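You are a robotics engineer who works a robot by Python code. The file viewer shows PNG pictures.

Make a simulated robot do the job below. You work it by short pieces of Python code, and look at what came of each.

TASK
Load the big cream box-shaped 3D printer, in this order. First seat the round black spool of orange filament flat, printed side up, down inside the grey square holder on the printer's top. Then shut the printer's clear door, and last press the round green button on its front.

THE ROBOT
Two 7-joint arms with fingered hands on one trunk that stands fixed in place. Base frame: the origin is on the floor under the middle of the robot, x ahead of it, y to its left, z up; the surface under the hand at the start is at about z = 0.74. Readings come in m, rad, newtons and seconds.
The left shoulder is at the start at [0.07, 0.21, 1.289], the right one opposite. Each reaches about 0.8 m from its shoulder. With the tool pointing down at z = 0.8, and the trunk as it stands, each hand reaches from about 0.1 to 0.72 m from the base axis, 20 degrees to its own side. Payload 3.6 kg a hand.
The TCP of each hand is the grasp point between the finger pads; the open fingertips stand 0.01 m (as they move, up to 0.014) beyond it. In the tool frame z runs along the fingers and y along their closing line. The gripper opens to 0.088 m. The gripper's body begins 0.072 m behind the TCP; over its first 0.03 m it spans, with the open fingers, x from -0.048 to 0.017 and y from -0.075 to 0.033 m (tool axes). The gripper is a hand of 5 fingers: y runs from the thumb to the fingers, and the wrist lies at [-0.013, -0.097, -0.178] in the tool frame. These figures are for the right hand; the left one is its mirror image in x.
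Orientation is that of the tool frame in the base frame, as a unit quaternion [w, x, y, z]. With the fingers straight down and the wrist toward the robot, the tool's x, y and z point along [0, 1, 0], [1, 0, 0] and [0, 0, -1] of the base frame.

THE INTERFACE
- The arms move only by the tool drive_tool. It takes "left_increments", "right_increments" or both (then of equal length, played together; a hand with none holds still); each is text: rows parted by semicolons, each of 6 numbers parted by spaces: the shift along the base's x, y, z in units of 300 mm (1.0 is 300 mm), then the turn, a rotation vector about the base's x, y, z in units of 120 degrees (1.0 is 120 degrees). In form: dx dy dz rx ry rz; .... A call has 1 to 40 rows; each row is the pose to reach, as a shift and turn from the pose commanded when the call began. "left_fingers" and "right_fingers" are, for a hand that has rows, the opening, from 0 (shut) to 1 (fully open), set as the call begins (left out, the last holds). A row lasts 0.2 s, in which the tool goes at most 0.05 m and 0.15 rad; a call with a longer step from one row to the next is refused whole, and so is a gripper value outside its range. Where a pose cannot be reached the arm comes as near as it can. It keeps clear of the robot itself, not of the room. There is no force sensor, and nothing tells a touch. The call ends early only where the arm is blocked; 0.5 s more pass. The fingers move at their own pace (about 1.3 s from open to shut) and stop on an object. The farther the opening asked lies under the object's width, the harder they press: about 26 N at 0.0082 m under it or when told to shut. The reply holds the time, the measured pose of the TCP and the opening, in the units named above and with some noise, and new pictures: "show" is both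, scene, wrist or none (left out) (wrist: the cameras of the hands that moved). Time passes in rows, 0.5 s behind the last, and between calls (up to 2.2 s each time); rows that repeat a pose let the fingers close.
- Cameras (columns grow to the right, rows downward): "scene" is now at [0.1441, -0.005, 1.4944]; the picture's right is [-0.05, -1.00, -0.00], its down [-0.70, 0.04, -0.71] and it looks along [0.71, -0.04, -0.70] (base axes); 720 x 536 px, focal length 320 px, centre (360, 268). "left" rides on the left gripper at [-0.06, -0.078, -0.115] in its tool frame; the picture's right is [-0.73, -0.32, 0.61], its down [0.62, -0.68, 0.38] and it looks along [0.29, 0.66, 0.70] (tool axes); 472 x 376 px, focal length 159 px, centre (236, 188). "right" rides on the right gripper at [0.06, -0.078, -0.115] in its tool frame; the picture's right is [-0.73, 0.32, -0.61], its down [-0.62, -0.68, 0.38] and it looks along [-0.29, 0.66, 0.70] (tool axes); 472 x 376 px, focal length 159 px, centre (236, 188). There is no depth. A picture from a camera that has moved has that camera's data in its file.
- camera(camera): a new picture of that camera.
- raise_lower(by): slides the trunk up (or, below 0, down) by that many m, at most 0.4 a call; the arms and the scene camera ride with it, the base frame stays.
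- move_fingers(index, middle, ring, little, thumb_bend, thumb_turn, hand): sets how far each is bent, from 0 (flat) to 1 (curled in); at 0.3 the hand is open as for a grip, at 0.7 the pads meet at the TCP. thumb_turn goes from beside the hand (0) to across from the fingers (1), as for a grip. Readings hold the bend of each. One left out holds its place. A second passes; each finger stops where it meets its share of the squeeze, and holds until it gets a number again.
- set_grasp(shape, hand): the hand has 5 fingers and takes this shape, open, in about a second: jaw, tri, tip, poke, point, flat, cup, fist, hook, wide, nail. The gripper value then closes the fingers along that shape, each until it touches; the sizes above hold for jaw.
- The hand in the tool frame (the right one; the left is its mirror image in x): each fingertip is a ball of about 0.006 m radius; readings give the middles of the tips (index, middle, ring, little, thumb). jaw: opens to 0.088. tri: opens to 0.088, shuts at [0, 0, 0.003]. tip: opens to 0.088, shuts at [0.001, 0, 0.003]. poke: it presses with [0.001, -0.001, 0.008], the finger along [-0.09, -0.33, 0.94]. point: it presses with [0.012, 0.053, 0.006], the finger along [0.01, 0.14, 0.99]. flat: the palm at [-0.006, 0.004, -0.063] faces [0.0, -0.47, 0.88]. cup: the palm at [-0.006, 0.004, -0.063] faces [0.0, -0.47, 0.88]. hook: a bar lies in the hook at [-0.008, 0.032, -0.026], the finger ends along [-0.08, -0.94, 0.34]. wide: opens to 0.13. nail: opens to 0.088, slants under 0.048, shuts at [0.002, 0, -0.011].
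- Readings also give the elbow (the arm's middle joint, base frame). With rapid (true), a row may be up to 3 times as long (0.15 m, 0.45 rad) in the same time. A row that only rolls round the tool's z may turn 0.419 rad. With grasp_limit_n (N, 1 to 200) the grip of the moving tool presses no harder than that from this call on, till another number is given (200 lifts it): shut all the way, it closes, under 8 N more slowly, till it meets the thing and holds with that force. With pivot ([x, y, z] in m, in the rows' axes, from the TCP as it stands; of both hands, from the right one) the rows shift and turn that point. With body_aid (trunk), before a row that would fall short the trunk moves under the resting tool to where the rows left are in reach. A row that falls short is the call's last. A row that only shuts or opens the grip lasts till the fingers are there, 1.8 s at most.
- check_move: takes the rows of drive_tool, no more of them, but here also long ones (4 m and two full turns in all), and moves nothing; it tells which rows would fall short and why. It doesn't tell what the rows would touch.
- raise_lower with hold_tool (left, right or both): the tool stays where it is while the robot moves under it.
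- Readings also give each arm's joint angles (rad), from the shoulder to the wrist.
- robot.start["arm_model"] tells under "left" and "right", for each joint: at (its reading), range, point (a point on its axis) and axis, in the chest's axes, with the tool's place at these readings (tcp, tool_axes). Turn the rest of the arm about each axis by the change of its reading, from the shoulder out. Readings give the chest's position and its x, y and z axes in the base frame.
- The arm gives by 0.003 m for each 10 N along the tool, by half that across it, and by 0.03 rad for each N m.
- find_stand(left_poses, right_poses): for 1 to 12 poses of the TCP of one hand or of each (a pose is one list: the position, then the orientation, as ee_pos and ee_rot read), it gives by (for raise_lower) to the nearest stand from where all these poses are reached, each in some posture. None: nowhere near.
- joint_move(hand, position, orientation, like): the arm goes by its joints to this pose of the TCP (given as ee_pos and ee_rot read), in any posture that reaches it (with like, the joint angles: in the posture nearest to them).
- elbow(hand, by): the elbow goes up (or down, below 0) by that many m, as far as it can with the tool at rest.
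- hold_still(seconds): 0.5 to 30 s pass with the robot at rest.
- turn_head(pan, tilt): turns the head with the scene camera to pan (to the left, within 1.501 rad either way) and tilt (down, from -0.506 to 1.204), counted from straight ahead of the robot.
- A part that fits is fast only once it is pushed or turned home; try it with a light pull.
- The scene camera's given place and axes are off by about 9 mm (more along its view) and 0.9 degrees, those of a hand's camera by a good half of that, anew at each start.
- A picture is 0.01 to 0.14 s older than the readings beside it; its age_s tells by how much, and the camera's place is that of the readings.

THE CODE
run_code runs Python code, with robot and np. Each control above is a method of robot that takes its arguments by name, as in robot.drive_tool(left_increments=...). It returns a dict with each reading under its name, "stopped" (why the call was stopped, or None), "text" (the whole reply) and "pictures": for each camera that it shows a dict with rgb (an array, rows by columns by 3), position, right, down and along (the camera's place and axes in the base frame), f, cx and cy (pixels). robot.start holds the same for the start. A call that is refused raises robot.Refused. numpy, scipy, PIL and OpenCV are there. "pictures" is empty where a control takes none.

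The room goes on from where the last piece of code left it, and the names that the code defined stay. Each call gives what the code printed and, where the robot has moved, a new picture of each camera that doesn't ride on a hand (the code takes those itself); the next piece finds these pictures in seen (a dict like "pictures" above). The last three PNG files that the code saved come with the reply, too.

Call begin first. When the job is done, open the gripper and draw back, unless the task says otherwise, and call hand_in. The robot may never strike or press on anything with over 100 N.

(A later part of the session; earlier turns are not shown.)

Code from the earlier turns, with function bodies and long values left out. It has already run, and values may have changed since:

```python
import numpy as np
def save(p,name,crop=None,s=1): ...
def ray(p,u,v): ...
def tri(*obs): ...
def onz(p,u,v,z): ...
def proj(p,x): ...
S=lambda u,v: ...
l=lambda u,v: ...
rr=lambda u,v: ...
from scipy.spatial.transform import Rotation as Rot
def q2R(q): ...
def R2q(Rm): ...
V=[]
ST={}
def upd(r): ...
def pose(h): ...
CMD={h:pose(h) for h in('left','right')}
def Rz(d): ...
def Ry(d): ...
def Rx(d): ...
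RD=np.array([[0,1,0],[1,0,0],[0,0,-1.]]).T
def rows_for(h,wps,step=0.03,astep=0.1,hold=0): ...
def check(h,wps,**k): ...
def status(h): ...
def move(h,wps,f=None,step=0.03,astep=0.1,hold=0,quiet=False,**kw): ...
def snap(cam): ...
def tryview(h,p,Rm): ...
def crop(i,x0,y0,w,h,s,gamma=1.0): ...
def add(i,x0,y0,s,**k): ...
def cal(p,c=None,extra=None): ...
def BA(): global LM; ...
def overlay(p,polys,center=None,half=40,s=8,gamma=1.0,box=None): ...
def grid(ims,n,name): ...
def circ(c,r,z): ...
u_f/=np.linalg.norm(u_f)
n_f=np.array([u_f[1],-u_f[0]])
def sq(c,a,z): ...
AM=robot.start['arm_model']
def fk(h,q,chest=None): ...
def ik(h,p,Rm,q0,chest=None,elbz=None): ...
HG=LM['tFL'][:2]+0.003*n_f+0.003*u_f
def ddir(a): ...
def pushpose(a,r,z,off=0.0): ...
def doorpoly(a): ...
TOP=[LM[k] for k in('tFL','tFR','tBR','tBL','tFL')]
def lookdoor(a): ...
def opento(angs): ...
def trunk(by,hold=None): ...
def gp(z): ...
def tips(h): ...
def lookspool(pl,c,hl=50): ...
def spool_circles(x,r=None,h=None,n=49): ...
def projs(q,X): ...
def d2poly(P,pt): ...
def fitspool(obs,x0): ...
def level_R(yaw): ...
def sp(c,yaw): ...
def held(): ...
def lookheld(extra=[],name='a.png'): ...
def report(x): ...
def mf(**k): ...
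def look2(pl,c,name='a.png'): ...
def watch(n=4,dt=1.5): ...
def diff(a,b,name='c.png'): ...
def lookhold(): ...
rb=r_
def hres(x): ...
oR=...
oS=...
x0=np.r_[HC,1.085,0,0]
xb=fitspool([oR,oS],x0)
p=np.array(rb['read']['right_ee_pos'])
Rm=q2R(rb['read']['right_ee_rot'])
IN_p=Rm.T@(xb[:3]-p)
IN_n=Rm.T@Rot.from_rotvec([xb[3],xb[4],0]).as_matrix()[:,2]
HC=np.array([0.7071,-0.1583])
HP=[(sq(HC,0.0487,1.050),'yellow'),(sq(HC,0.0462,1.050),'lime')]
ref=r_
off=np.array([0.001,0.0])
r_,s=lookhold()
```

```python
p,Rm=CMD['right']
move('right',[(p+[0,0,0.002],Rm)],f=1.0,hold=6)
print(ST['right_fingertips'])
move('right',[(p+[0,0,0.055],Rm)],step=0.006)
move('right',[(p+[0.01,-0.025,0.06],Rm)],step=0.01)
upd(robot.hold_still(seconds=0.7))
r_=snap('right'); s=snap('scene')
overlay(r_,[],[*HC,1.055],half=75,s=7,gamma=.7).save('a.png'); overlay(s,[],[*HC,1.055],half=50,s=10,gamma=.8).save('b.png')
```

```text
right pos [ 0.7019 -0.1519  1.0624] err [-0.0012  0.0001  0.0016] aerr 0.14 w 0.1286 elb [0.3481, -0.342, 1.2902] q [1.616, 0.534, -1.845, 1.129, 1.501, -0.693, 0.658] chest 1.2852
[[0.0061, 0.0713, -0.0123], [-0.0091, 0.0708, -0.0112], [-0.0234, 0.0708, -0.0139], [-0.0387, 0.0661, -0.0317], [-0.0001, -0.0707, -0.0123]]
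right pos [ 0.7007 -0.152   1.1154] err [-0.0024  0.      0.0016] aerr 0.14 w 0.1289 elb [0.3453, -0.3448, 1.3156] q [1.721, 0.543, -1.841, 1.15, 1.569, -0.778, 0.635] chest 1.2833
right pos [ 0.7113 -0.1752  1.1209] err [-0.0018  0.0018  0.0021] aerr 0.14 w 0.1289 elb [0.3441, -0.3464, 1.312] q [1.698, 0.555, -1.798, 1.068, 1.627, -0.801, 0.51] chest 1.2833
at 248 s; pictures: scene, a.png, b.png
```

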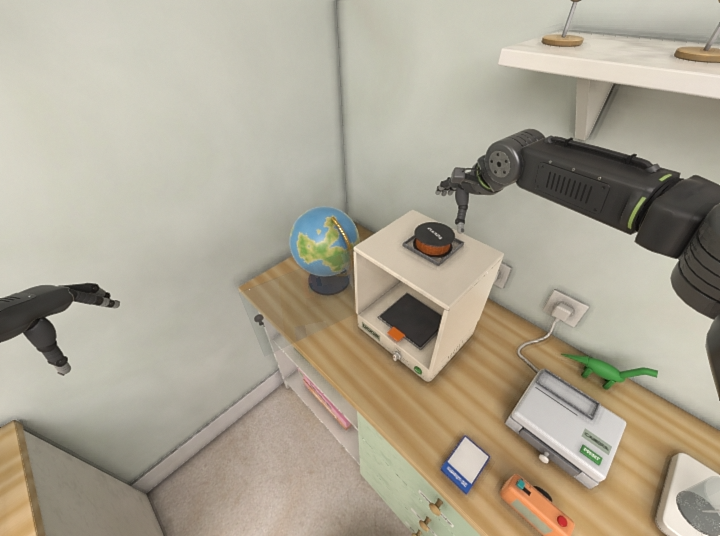

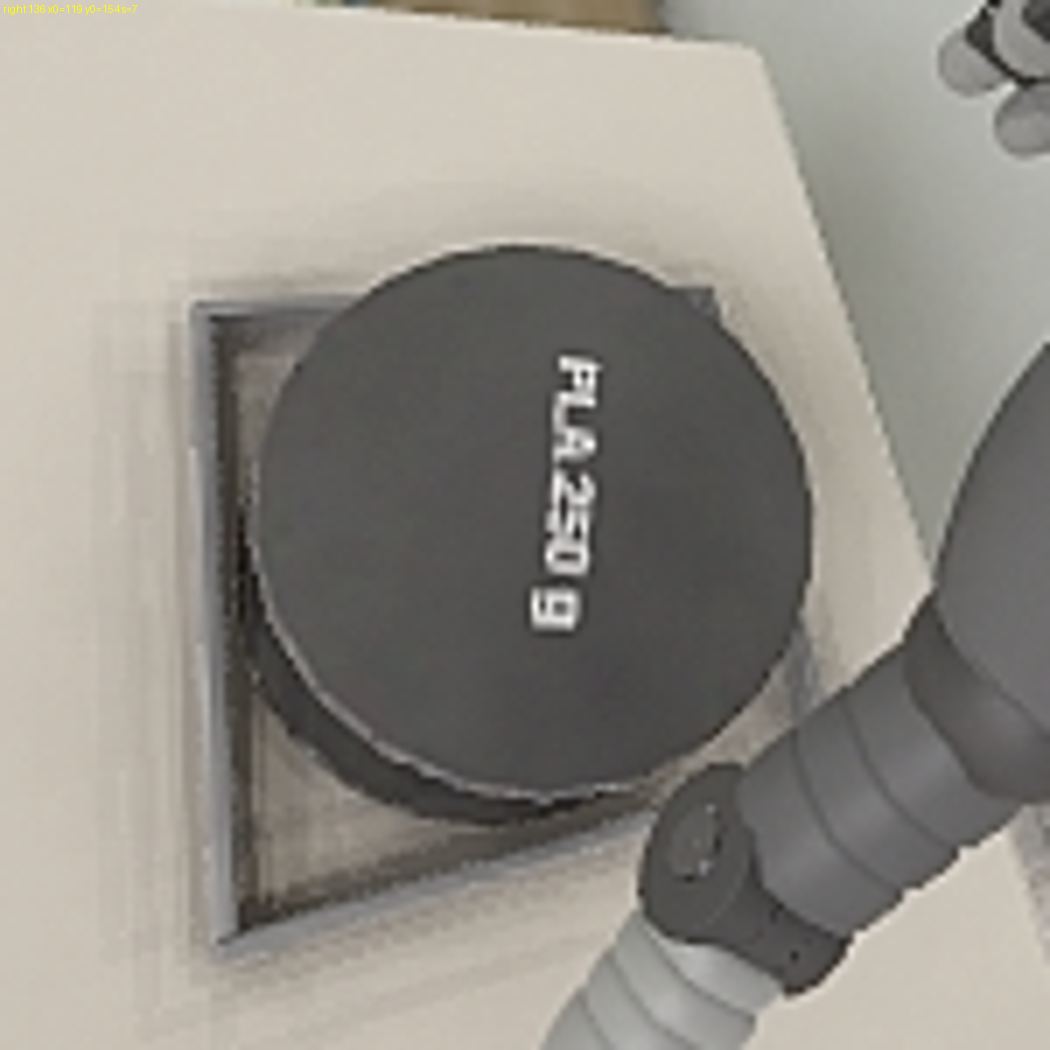

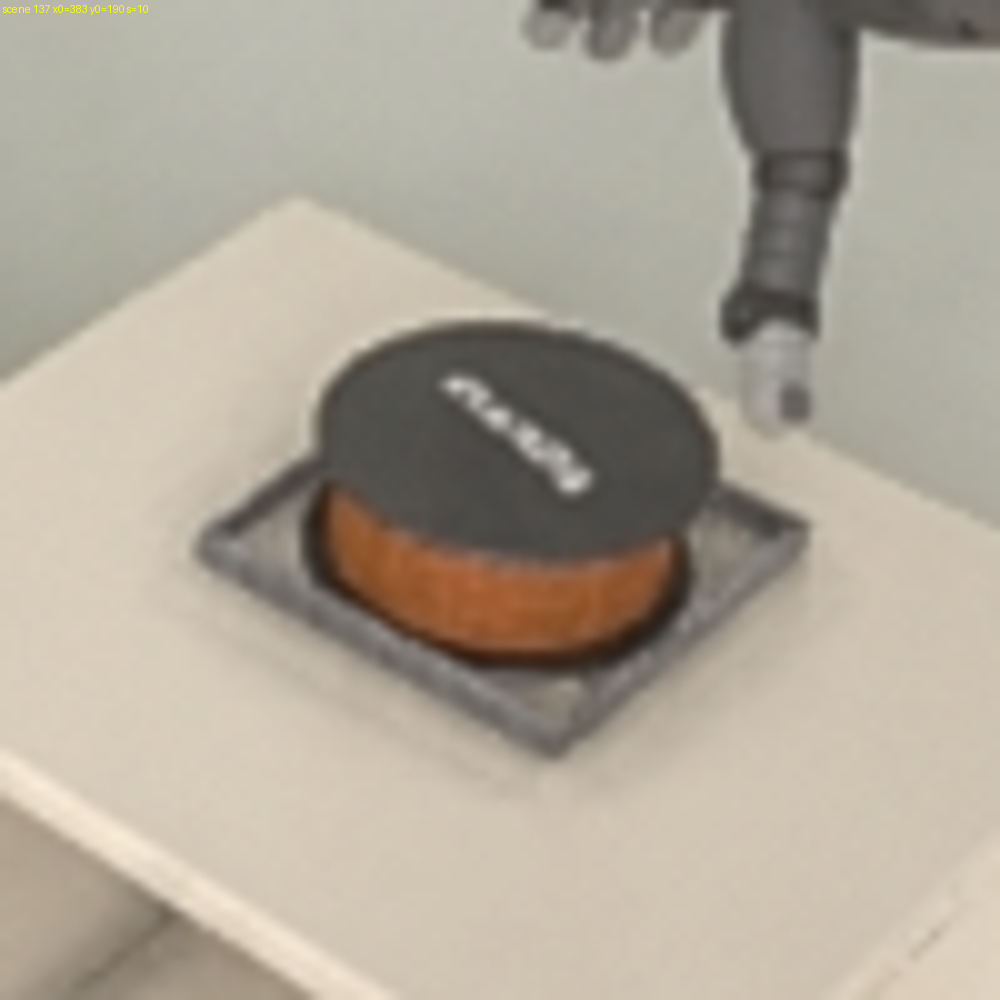

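```python
oR=(r_,(119,164,7),[(525,243),(420,262),(340,310),(280,395),(256,500),(275,610),(340,710),(430,772),(540,793),(650,775),(760,690),(808,570),(805,470),(755,360),(680,290),(600,253)],[(250,660),(300,755),(380,810),(480,829)])
oS=(s,(383,190,10),[(315,425),(370,350),(500,322),(620,350),(700,410),(720,465),(680,535),(560,562),(440,540),(350,490)],[(302,540),(692,575),(545,677)])
xa=fitspool([oR],np.r_[HC,1.058,0,0]); xb=fitspool([oR,oS],xa)
p,Rm=CMD['right']
w=[([0.62,-0.17,1.14],Rz(10)@Ry(-5)@RD),([0.46,-0.17,1.15],Rz(10)@Ry(-5)@RD)]
check('right',w)
move('right',w[:1],step=0.02); upd(robot.hold_still(seconds=0.5)); ra=snap('right')
move('right',w[1:],step=0.025); upd(robot.hold_still(seconds=0.5)); r_=snap('right')
grid([overlay(ra,[],[*HC,1.055],half=60,s=5,gamma=.7),overlay(r_,[],[*HC,1.055],half=60,s=5,gamma=.7)],2,'a.png')
```

```text
c [ 0.701  -0.1645  1.0525] tilt [-1.5372  3.2582] rms 0.24000592335320298 bottom z 1.0333152460829413 1.0388384525494685
c [ 0.7002 -0.1631  1.057 ] tilt [2.0267 4.1631] rms 1.7054653251550034 bottom z 1.036974447490641 1.0440653278535108
10 rows: every row is in reach
right fingertips at the last pose, as now bent (base frame): [[0.526, -0.152, 1.17], [0.529, -0.166, 1.169], [0.531, -0.18, 1.172], [0.526, -0.196, 1.189], [0.388, -0.181, 1.158]]
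right pos [ 0.6181 -0.1694  1.1406] err [-0.0019  0.0006  0.0006] aerr 0.34 w 0.1289 elb [0.2999, -0.4023, 1.3525] q [1.909, 0.77, -1.955, 1.707, 1.201, -0.883, 0.962] chest 1.2847
right pos [ 0.4588 -0.1683  1.1512] err [-0.0012  0.0017  0.0012] aerr 0.39 w 0.1289 elb [0.2262, -0.4648, 1.3524] q [2.044, 1.07, -1.962, 2.368, 1.038, -1.136, 1.283] chest 1.287
at 252 s; pictures: scene, a.png
```

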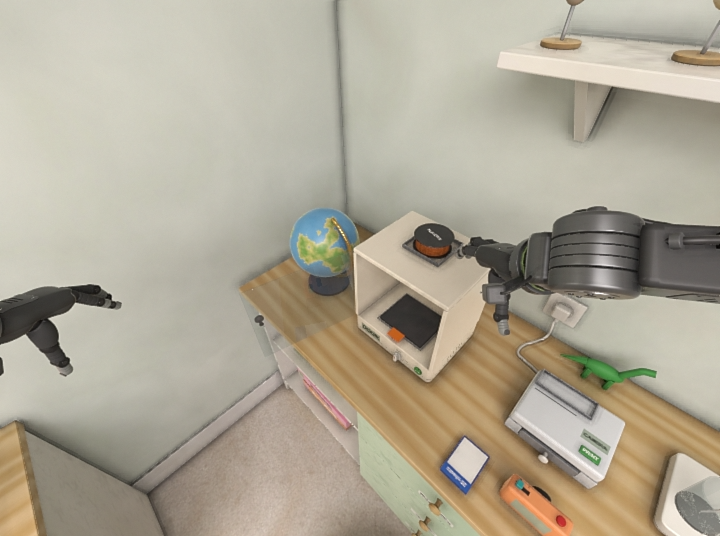

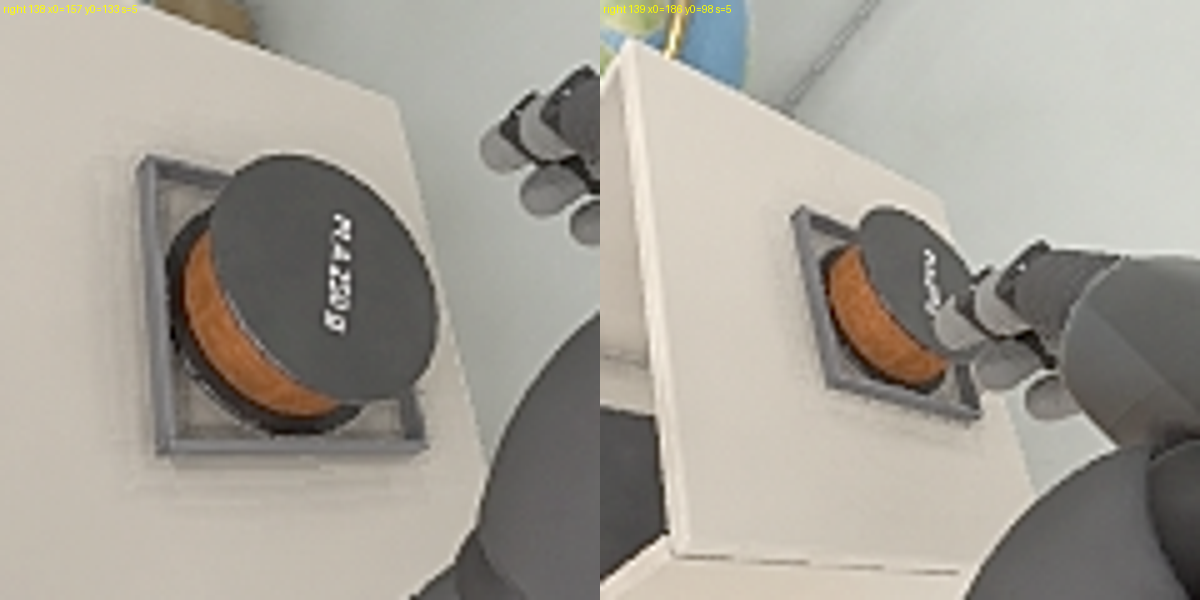

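```python
r136=V[136]; c=proj(cal(r136),[*HC,1.055]); o=(int(c[0]-75),int(c[1]-75),7); print(o)
oR=(r136,o,oR[2],oR[3])
xa=fitspool([oR],np.r_[HC,1.058,0,0]); xb=fitspool([oR,oS],xa)
T,B=spool_circles(np.r_[xb[:3],0,0]); pl=[(T,'red'),(B,'cyan')]+HP
grid([overlay(V[136],pl,[*HC,1.055],half=60,s=5,gamma=.7),overlay(V[137],pl,[*HC,1.055],half=37,s=8,gamma=.7),overlay(ra,pl,[*HC,1.055],half=43,s=7,gamma=.7),overlay(r_,pl,[*HC,1.055],half=30,s=10,gamma=.7)],2,'a.png')
```

```text
(119, 154, 7)
c [ 0.7072 -0.1577  1.0599] tilt [0.976  1.1156] rms 0.2930137412881319 bottom z 1.0422841769469264 1.0445558040365508
c [ 0.7074 -0.1577  1.0591] tilt [0.9302 0.6279] rms 0.30888681195476103 bottom z 1.0417605805210124 1.0434810356493391
at 252 s; pictures: a.png
```

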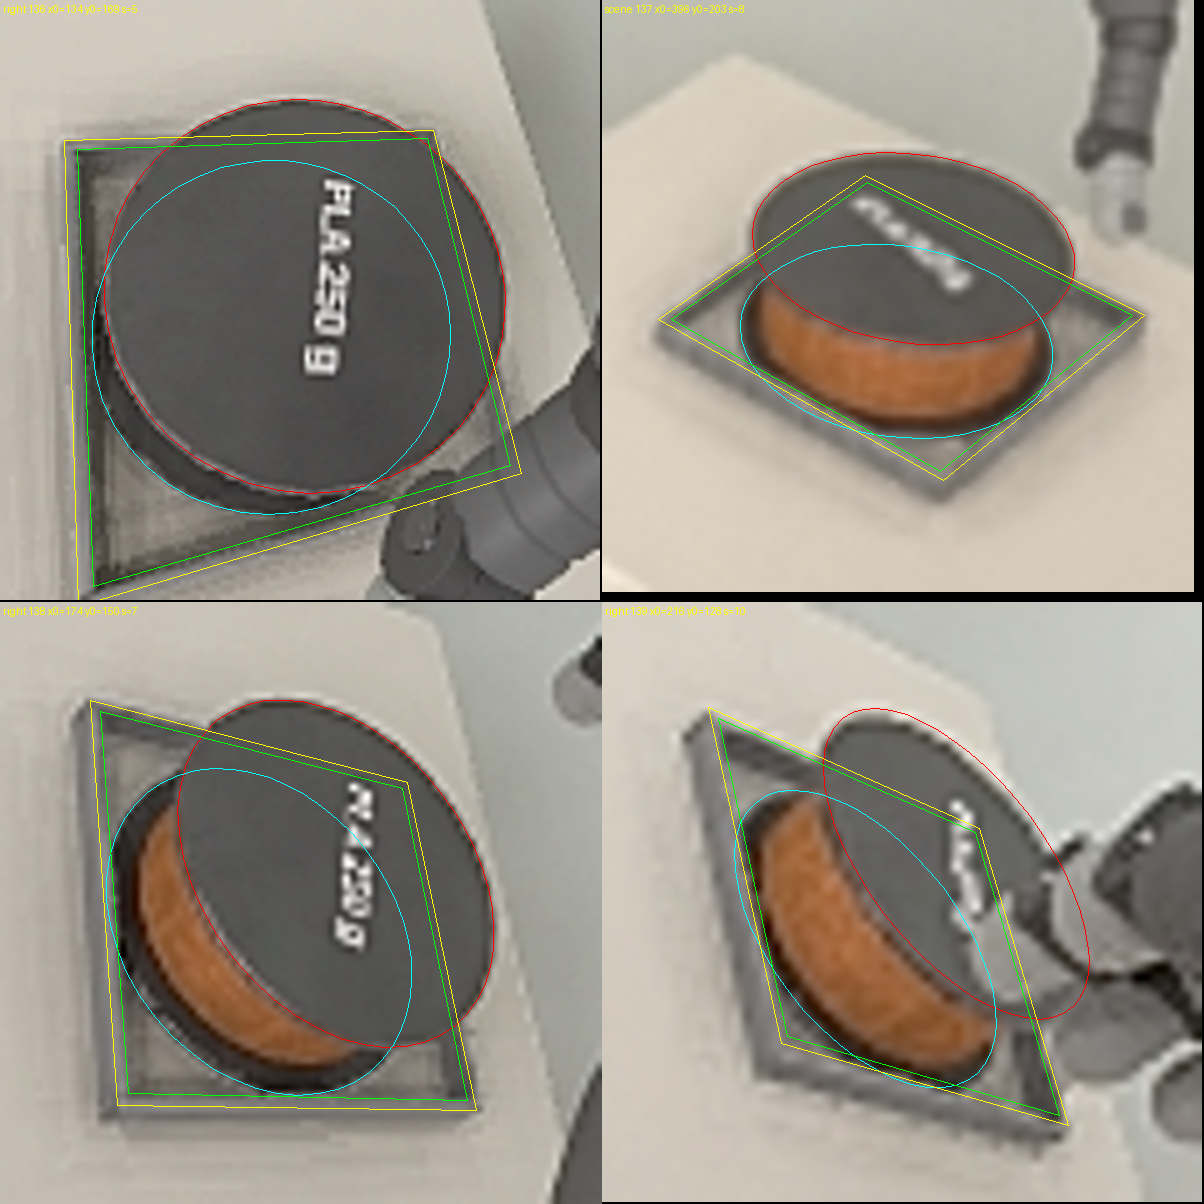

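```python
upd(robot.set_grasp(shape='jaw',hand='right'))
w=[([0.40,-0.30,1.19],Rz(0)@RD)]
r=check('right',w)
if 'every row' in r['text']: move('right',w)
upd(robot.set_grasp(shape='point',hand='left')); upd(robot.hold_still(seconds=1.5)); print(ST['left_fingertips'])
def closepose(a,r=0.205,z=1.014,off=0.0):
    d,n=ddir(a); yaw=-45-10*a/104; Rm=Rz(yaw)@RD
    tip=np.r_[HG+d*r+n*(0.009+off),z]
    return tip-Rm@np.array([-0.011,0.053,0.0]),Rm
w=[closepose(104,z=1.10,off=0.035),closepose(104,off=0.035)]+[closepose(a) for a in range(104,-1,-8)]
print(w[0][0],w[-1][0]); check('left',w,step=0.045,astep=0.14)
q=np.array(ST['left_joint angles'])
for p,Rm in w[::3]+w[-1:]:
    q,e,P=ik('left',p,Rm,q); print(q,round(e,4),P[3],P[5])
```

```text
5 rows: every row is in reach
right fingertips at the last pose, as now bent (base frame): [[0.45, -0.294, 1.19], [0.45, -0.308, 1.189], [0.452, -0.322, 1.194], [0.448, -0.337, 1.209], [0.347, -0.297, 1.19]]
right pos [ 0.3982 -0.3002  1.1924] err [-0.0018 -0.0002  0.0024] aerr 0.11 w 0.0834 elb [0.1017, -0.516, 1.2964] q [2.192, 1.553, -1.847, 2.424, 1.339, -1.375, 0.897] chest 1.287
[[-0.0109, 0.0498, 0.0017], [0.0084, -0.0057, -0.0492], [0.0209, -0.0081, -0.0532], [0.0307, -0.0077, -0.0561], [-0.0146, 0.0264, -0.0218]]
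[0.6188 0.2716 1.1   ] [ 0.5236 -0.0689  1.014 ]
22 rows: left hand would fall short: row 7, 8, 9, 14, 17, 18, 19, 20, 21, 22 (row 7: joint 1, 5 at its end (1 is at the shoulder); short by 0.005 m and 0.0 rad; another posture of the arm reaches the last pose; with body_aid the robot looks for a place from which the rows are in reach)
left fingertips at the last pose, as now bent (base frame): [[0.55, -0.112, 1.013], [0.524, -0.06, 1.064], [0.532, -0.049, 1.067], [0.539, -0.042, 1.07], [0.531, -0.099, 1.037]]
[-1.1519  2.4146  0.7372  1.1958  2.6787 -0.7927 -1.0489] 0.0 [0.2974 0.4001 1.3653] [0.5735 0.3582 1.2778]
[-1.1519  2.3942  0.5608  1.522   2.734  -0.4274 -1.0815] 0.0 [0.2925 0.408  1.3598] [0.5172 0.3244 1.1918]
[-0.9826  2.5296  0.3754  1.8741  2.8077 -0.0959 -0.9537] 0.0 [0.2963 0.3783 1.4067] [0.4546 0.2582 1.1918]
[-1.0247  2.5656  0.4465  2.0154  2.8623  0.0946 -0.9362] 0.0208 [0.3066 0.3673 1.4012] [0.4205 0.2136 1.1797]
[-1.1519  2.5656  0.6019  2.002   2.8623  0.168  -0.9277] 0.0545 [0.3203 0.3641 1.3729] [0.4185 0.1807 1.167 ]
[-1.1519  2.5656  0.6828  1.964   2.8623  0.1399 -0.8751] 0.1145 [0.3207 0.3625 1.3746] [0.4325 0.168  1.1866]
[-1.1519  2.5656  0.6828  1.964   2.8623  0.1399 -0.8751] 0.1145 [0.3207 0.3625 1.3746] [0.4325 0.168  1.1866]
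at 258 s; pictures: scene
```

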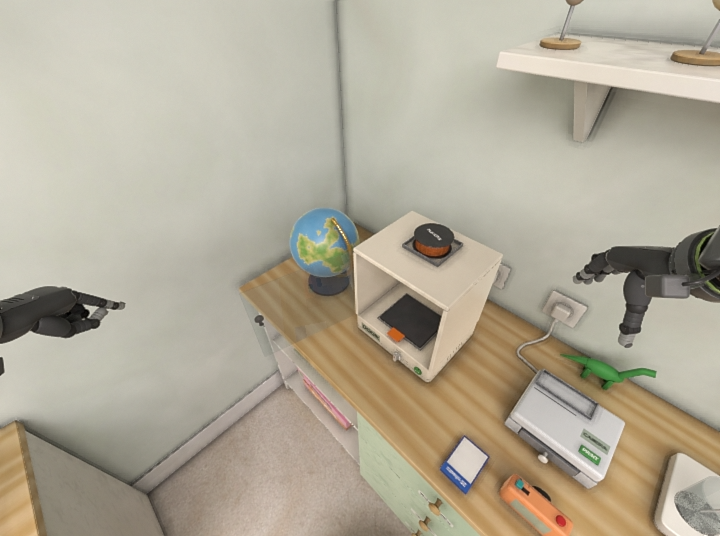

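```python
rng=np.random.default_rng(0); lo,hi=np.array(AM['left']['range']).T
def postures(p,Rm,chest=None,n=30):
    out=[]
    for k in range(n):
        q,e,P=ik('left',p,Rm,rng.uniform(lo,hi),chest)
        if e<1e-3: out.append((min((q-lo).min(),(hi-q).min()),q,P[3]))
    out.sort(key=lambda t:-t[0]); return out
for a in(104,0):
    print(a)
    for m,q,e in postures(*closepose(a))[:8]: print(round(m,2),q.round(2),e.round(2))
BTN=np.array([0.5477,-0.1318,0.770])
for pitch in(45,60):
    Rm=Rz(-45.6)@Ry(-pitch)@RD
    print('btn',pitch, robot.find_stand(left_poses=[list(BTN)+R2q(Rm)])['text'])
    for m,q,e in postures(BTN,Rm,1.05)[:6]: print(round(m,2),q.round(2),e.round(2))
```

```text
104
0.64 [ 1.59  0.9  -1.91  1.36 -1.03  0.73  2.36] [0.28 0.43 1.28]
0.11 [ 1.89 -0.16  2.46  1.36 -1.49 -1.16 -2.16] [0.37 0.18 1.36]
0.01 [ 0.76  0.62 -0.42  1.36  1.21 -1.41 -0.71] [0.26 0.38 1.12]
0.0 [-1.15  2.52  0.42  1.36  0.    0.52  1.73] [0.31 0.38 1.37]
0.0 [ 1.93  0.71 -2.57  1.36 -0.28  0.53  1.92] [0.3  0.4  1.35]
0.0 [ 1.93  0.71 -2.57  1.36 -0.28  0.53  1.92] [0.3  0.4  1.35]
0.0 [-1.13  2.57  0.34  1.36  0.16  0.52  1.62] [0.32 0.37 1.37]
0.0 [ 0.75  0.62 -0.41  1.36 -1.94  1.41  2.43] [0.26 0.38 1.12]
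0
0.66 [ 1.57  0.29 -1.87  1.62  1.09 -0.76  0.81] [0.37 0.27 1.28]
0.52 [ 1.42  0.32 -1.68  1.62  1.02 -0.89  0.7 ] [0.36 0.28 1.24]
0.36 [ 1.82  0.17 -2.2   1.62 -1.96  0.5  -2.13] [0.37 0.24 1.35]
0.36 [ 1.82  0.16 -2.21  1.62  1.18 -0.49  1.02] [0.37 0.24 1.35]
0.23 [ 1.06  0.28 -1.22  1.62  0.82 -1.18  0.45] [0.34 0.27 1.15]
0.23 [ 1.91  0.09 -2.34  1.62 -1.95  0.38 -2.02] [0.36 0.22 1.37]
0.0 [ 0.76  0.09 -0.81  1.62  0.56 -1.41  0.15] [0.29 0.22 1.08]
0.0 [ 0.76  0.09 -0.81  1.62  0.56 -1.41  0.15] [0.29 0.22 1.08]
btn 45 by: -0.2
0.74 [ 0.98  0.34 -1.55  1.6  -0.54 -0.5   1.62] [0.32 0.28 0.89]
0.74 [ 0.94  0.34 -1.49  1.6  -0.51 -0.47  1.54] [0.31 0.28 0.88]
0.73 [ 0.87  0.33 -1.4   1.6  -0.45 -0.44  1.41] [0.3  0.28 0.86]
0.73 [ 0.85  0.32 -1.37  1.6  -0.43 -0.43  1.36] [0.3  0.28 0.86]
0.68 [ 0.7   0.28 -1.18  1.6  -0.23 -0.38  0.99] [0.27 0.27 0.83]
0.67 [ 0.68  0.27 -1.14  1.6  -0.19 -0.38  0.92] [0.27 0.27 0.82]
btn 60 by: -0.3
0.71 [ 0.79  0.31 -1.42  1.49  1.79  0.48 -0.94] [0.29 0.28 0.84]
0.68 [ 0.64  0.28 -1.22  1.49  1.69  0.33 -1.  ] [0.26 0.27 0.81]
0.66 [ 0.59  0.26 -1.15  1.49  1.65  0.28 -1.02] [0.25 0.26 0.81]
0.55 [ 0.42  0.15 -0.88  1.49 -1.82 -0.07  2.23] [0.21 0.23 0.78]
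0.52 [ 0.38  0.12 -0.82  1.49  0.7   0.02 -0.34] [0.2  0.23 0.77]
0.51 [ 0.38  0.11 -0.81  1.49  0.12  0.02  0.23] [0.2  0.22 0.77]
at 258 s; pictures: scene
```

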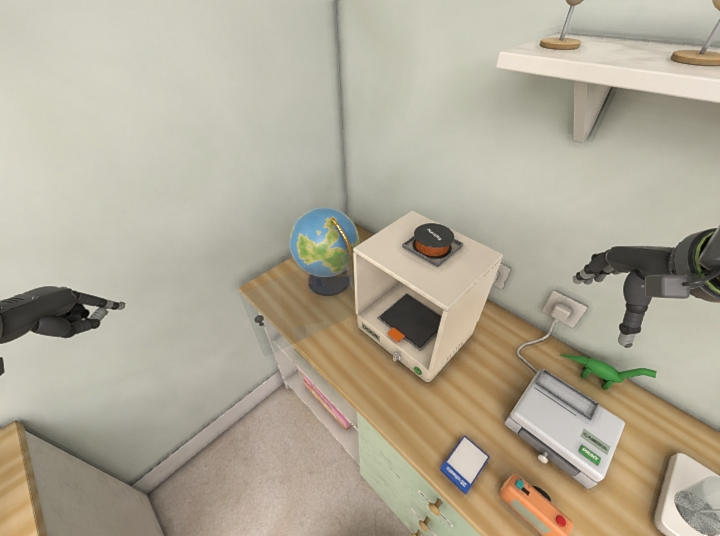

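```python
q0=np.array(ST['left_joint angles']); print(q0,pose('left')[0])
pT=np.array([0.48,0.33,1.22]); RT=Rz(-35)@Ry(-15)@RD
qT,e,P=ik('left',pT,RT,np.array([1.7,1.0,-1.9,2.0,1.5,-0.7,0.3])); print(qT,e,P[3])
for t in np.linspace(0,1,9):
    P,tc,Rr=fk('left',q0+(qT-q0)*t); print(round(t,2),'tcp',tc.round(2),'elb',P[3].round(2),'wr',P[5].round(2))
```

```text
[-0.611  1.11   0.915  2.307  1.281 -1.194  0.206] [0.3989 0.389  1.1402]
[ 1.9259  1.537  -1.6719  1.9712  1.8474 -0.9073 -0.2032] 1.66547475858299e-07 [0.1053 0.5164 1.2968]
0.0 tcp [0.4  0.39 1.14] elb [0.02 0.5  1.18] wr [0.27 0.42 1.3 ]
0.12 tcp [0.43 0.34 1.15] elb [0.06 0.5  1.18] wr [0.31 0.4  1.3 ]
0.25 tcp [0.44 0.3  1.16] elb [0.1  0.5  1.19] wr [0.34 0.38 1.31]
0.38 tcp [0.46 0.27 1.17] elb [0.13 0.5  1.21] wr [0.36 0.36 1.32]
0.5 tcp [0.47 0.26 1.18] elb [0.14 0.51 1.23] wr [0.37 0.35 1.34]
0.62 tcp [0.47 0.26 1.19] elb [0.14 0.51 1.26] wr [0.38 0.36 1.35]
0.75 tcp [0.48 0.28 1.2 ] elb [0.14 0.51 1.28] wr [0.38 0.37 1.36]
0.88 tcp [0.48 0.3  1.21] elb [0.12 0.51 1.29] wr [0.38 0.39 1.37]
1.0 tcp [0.48 0.33 1.22] elb [0.11 0.52 1.3 ] wr [0.37 0.42 1.37]
at 258 s; pictures: none, as the robot has not moved
```

```python
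r=upd(robot.joint_move(hand='left',position=list(map(float,pT)),orientation=R2q(RT),like=list(map(float,qT)))); print(r['stopped'])
upd(robot.hold_still(seconds=0.5))
CMD['left']=(pT.copy(),RT); status('left'); status('right')
w=[closepose(104,z=1.10,off=0.035),closepose(104,off=0.035)]+[closepose(a) for a in range(104,-1,-8)]
check('left',w,step=0.045,astep=0.14)
```

```text
None
left pos [0.4804 0.3296 1.22  ] err [ 0.0004 -0.0004  0.    ] aerr 0.10 w 0.0 elb [0.1062, 0.5141, 1.297] q [1.15, 1.548, -0.89, 1.993, 1.822, -0.915, -0.19] chest 1.2919
right pos [ 0.3981 -0.2999  1.1925] err [-0.0019  0.0001  0.0025] aerr 0.11 w 0.0834 elb [0.0999, -0.517, 1.3031] q [2.162, 1.56, -1.834, 2.433, 1.325, -1.365, 0.901] chest 1.2919
21 rows: every row is in reach
left fingertips at the last pose, as now bent (base frame): [[0.55, -0.111, 1.012], [0.525, -0.059, 1.063], [0.533, -0.048, 1.067], [0.54, -0.041, 1.07], [0.531, -0.098, 1.036]]
at 263 s; pictures: scene
```

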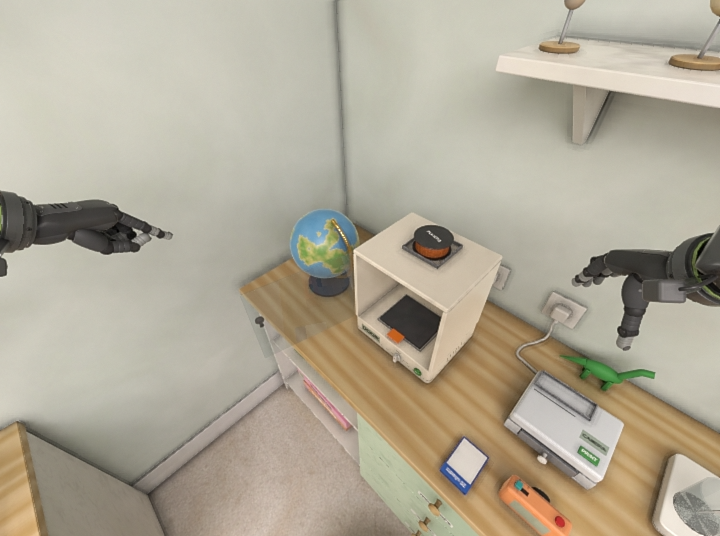

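```python
print(ST['left_fingertips'],ST['left_shape'])
move('left',[closepose(104,z=1.10,off=0.035)],step=0.03)
move('left',[closepose(104,off=0.035)],step=0.015)
print(tips('left'))
def lookdoor(a):
    s=snap('scene'); l_=snap('left'); r_=snap('right')
    pl=[(doorpoly(a),'red'),(TOP,'cyan')]
    overlay(s,pl,box=(190,150,330,270),s=3).save('a.png')
    grid([overlay(l_,pl,box=(100,0,372,376),s=2,gamma=.8),overlay(r_,pl,box=(0,0,372,376),s=2)],2,'b.png')
    return s,l_,r_
_=lookdoor(104)
```

```text
[[-0.0109, 0.0498, 0.0017], [0.0084, -0.0057, -0.0492], [0.0209, -0.0081, -0.0532], [0.0307, -0.0077, -0.0561], [-0.0146, 0.0264, -0.0218]] point
left pos [0.619  0.2715 1.0995] err [ 0.0002 -0.0001 -0.0005] aerr 0.26 w 0.0 elb [0.2884, 0.4186, 1.2319] q [1.236, 0.824, -1.018, 1.227, 1.642, -1.255, -0.675] chest 1.2911
left pos [0.6204 0.272  1.0147] err [0.0016 0.0004 0.0007] aerr 0.26 w 0.0 elb [0.2851, 0.4141, 1.1986] q [1.101, 0.794, -1.052, 1.162, 1.644, -1.105, -0.78] chest 1.2902
[[0.64   0.225  1.0128]
 [0.6242 0.2813 1.0639]
 [0.633  0.2905 1.0679]
 [0.6413 0.2957 1.0708]
 [0.6237 0.2419 1.0364]]
at 267 s; pictures: scene, a.png, b.png
```

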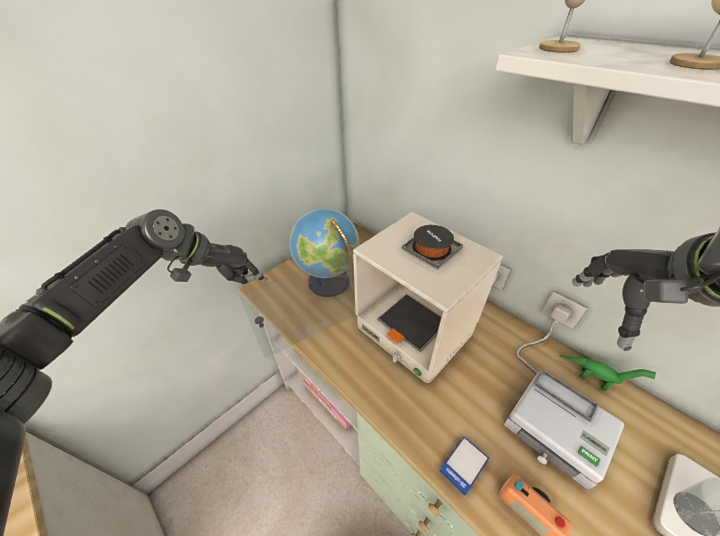

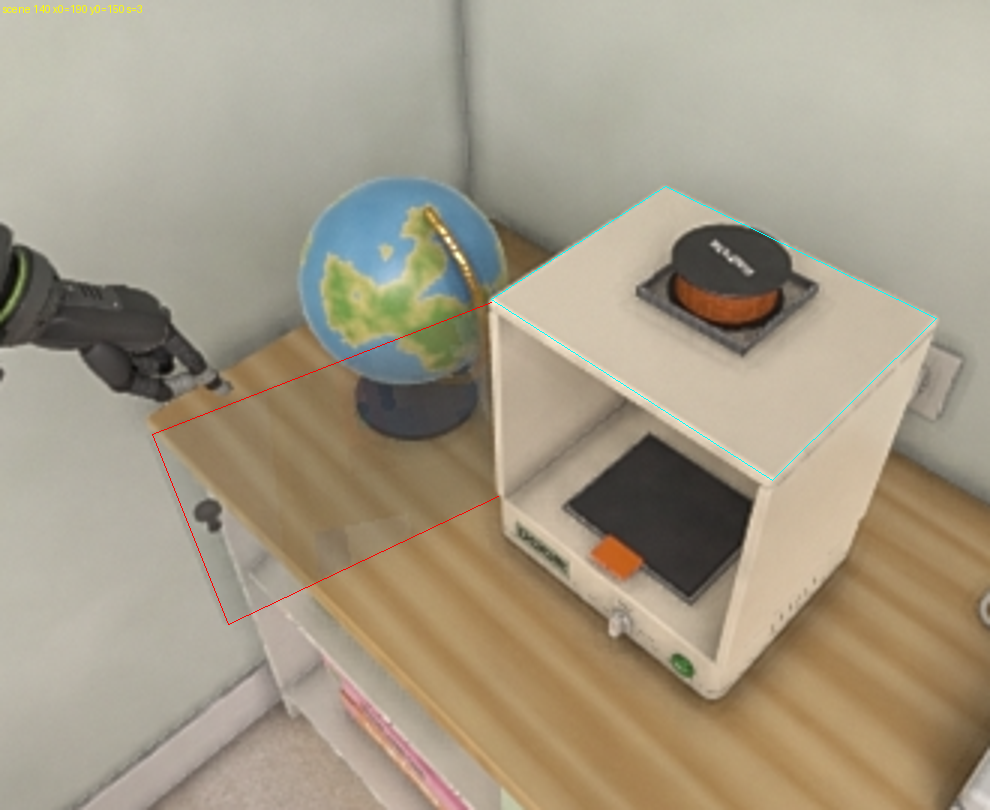

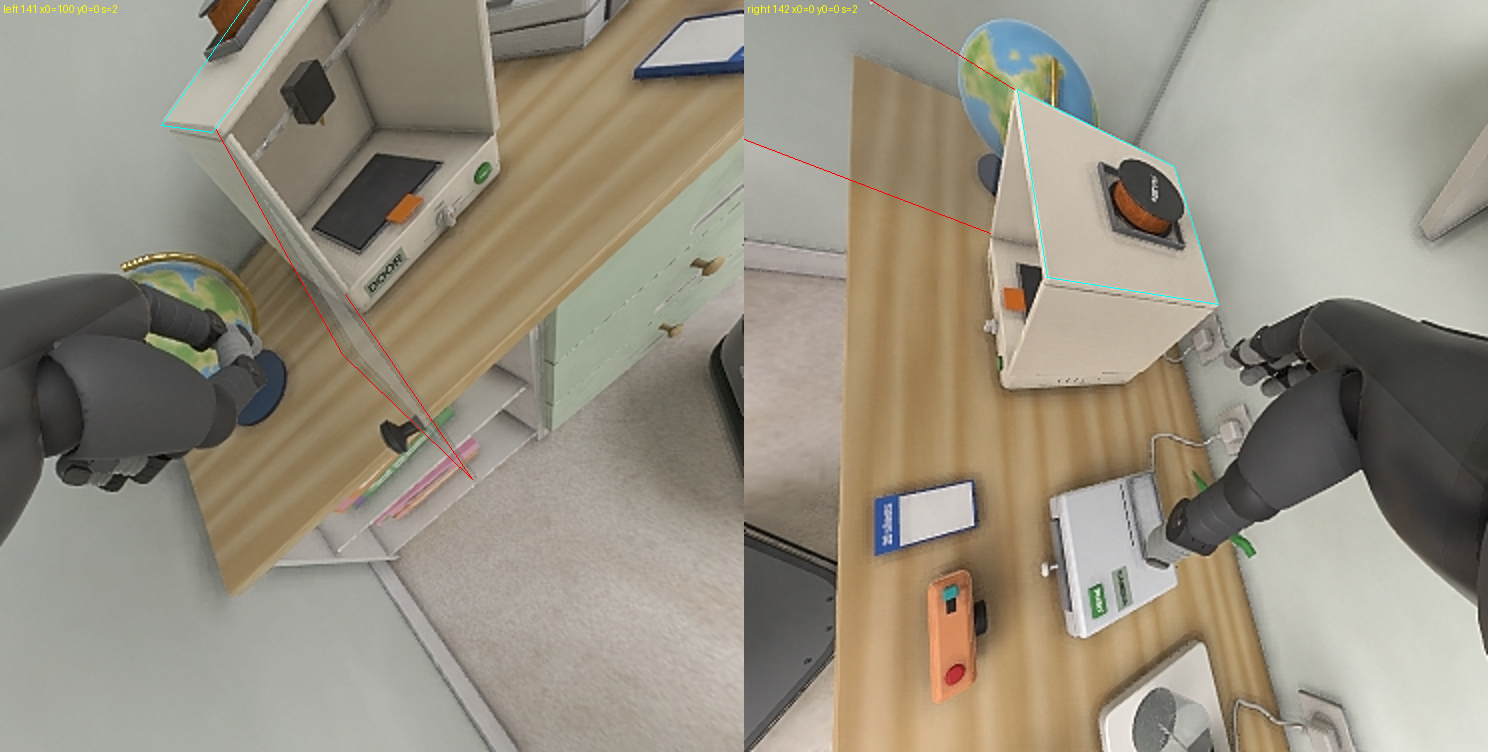

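```python
move('left',[closepose(104)],step=0.008)
move('left',[closepose(a) for a in np.arange(101,55,-3)],step=0.012)
move('left',[closepose(a) for a in np.arange(53,7.9,-3)],step=0.012)
_=lookdoor(8)
```

```text
left pos [0.589  0.2538 1.0156] err [ 0.0004 -0.0001  0.0016] aerr 0.26 w 0.0 elb [0.2637, 0.4308, 1.1947] q [1.047, 0.88, -1.058, 1.377, 1.6, -1.056, -0.644] chest 1.2902
left pos [0.4824 0.1205 1.0139] err [ 0.0007 -0.0002 -0.0001] aerr 0.25 w 0.0 elb [0.2485, 0.4353, 1.1836] q [0.974, 0.908, -1.173, 2.002, 1.117, -0.995, 0.15] chest 1.2921
left pos [ 0.5059 -0.0454  1.0131] err [-0.0007  0.0006 -0.0009] aerr 0.07 w 0.0 elb [0.3324, 0.2978, 1.1522] q [1.056, 0.386, -1.253, 1.759, 0.824, -1.171, 0.489] chest 1.2904
at 277 s; pictures: scene, a.png, b.png
```

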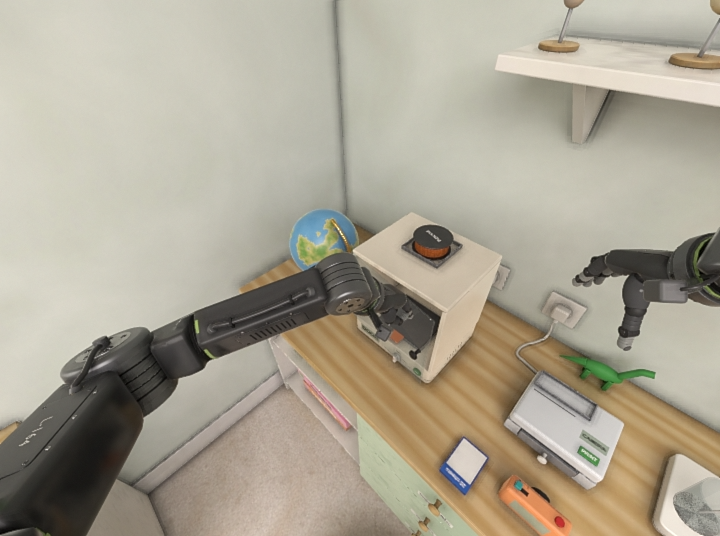

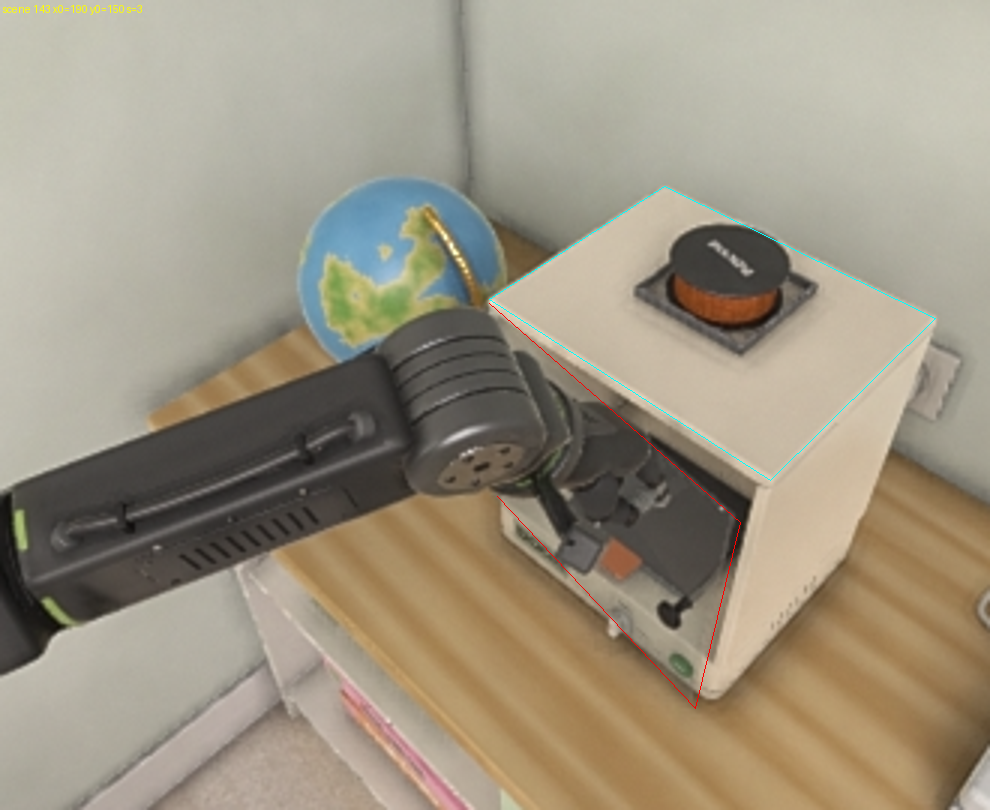

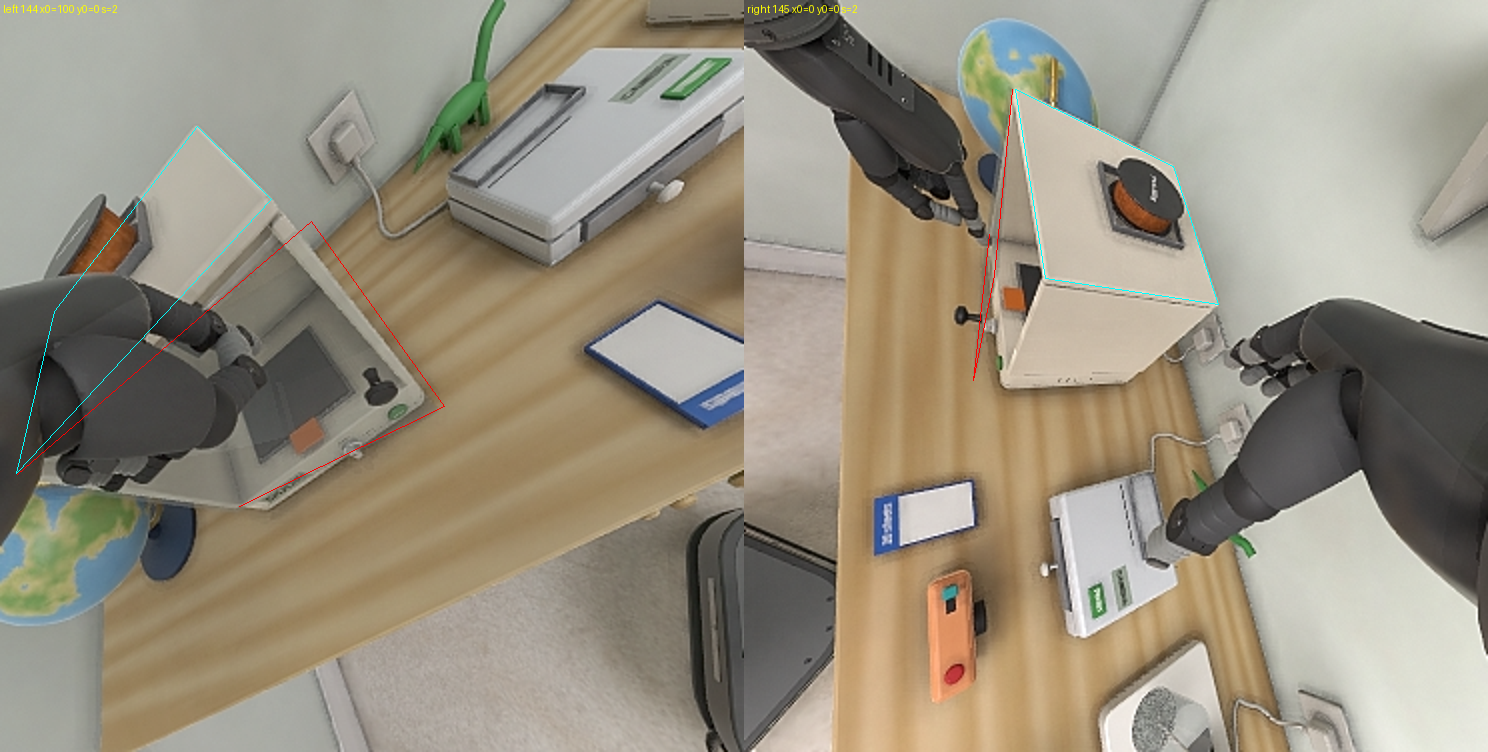

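```python
def lag(h):
    p,Rm=pose(h); return p-CMD[h][0], np.degrees(Rot.from_matrix(Rm@CMD[h][1].T).as_rotvec())
for a in [5,3,2,1,0,-0.6,-1.2,-1.8]:
    r=move('left',[closepose(a)],step=0.004,quiet=True); e,ae=lag('left')
    print(a,'lag n %.4f'%(e[:2]@n_f),ae.round(2),ST['left_fingertips'][0])
    if r['stopped'] or e[:2]@n_f>0.003 or np.linalg.norm(ae)>1.0: break
_=lookdoor(0)
```

```text
5 lag n 0.0005 [0.21 0.09 0.15] [-0.0109, 0.0498, 0.0017]
3 lag n -0.0001 [ 0.21  0.09 -0.04] [-0.0109, 0.0498, 0.0017]
2 lag n 0.0003 [ 0.21  0.09 -0.14] [-0.0109, 0.0498, 0.0017]
1 lag n -0.0014 [ 0.21  0.09 -0.24] [-0.0109, 0.0498, 0.0017]
0 lag n 0.0016 [ 0.21  0.09 -0.33] [-0.0109, 0.0498, 0.0017]
-0.6 lag n 0.0010 [0.11 0.04 0.12] [-0.0109, 0.0498, 0.0017]
-1.2 lag n 0.0029 [ 0.11  0.04 -0.19] [-0.0109, 0.048, 0.0014]
-1.8 lag n 0.0045 [ 0.04 -0.11 -0.36] [-0.0107, 0.0472, 0.0007]
at 284 s; pictures: scene, a.png, b.png
```

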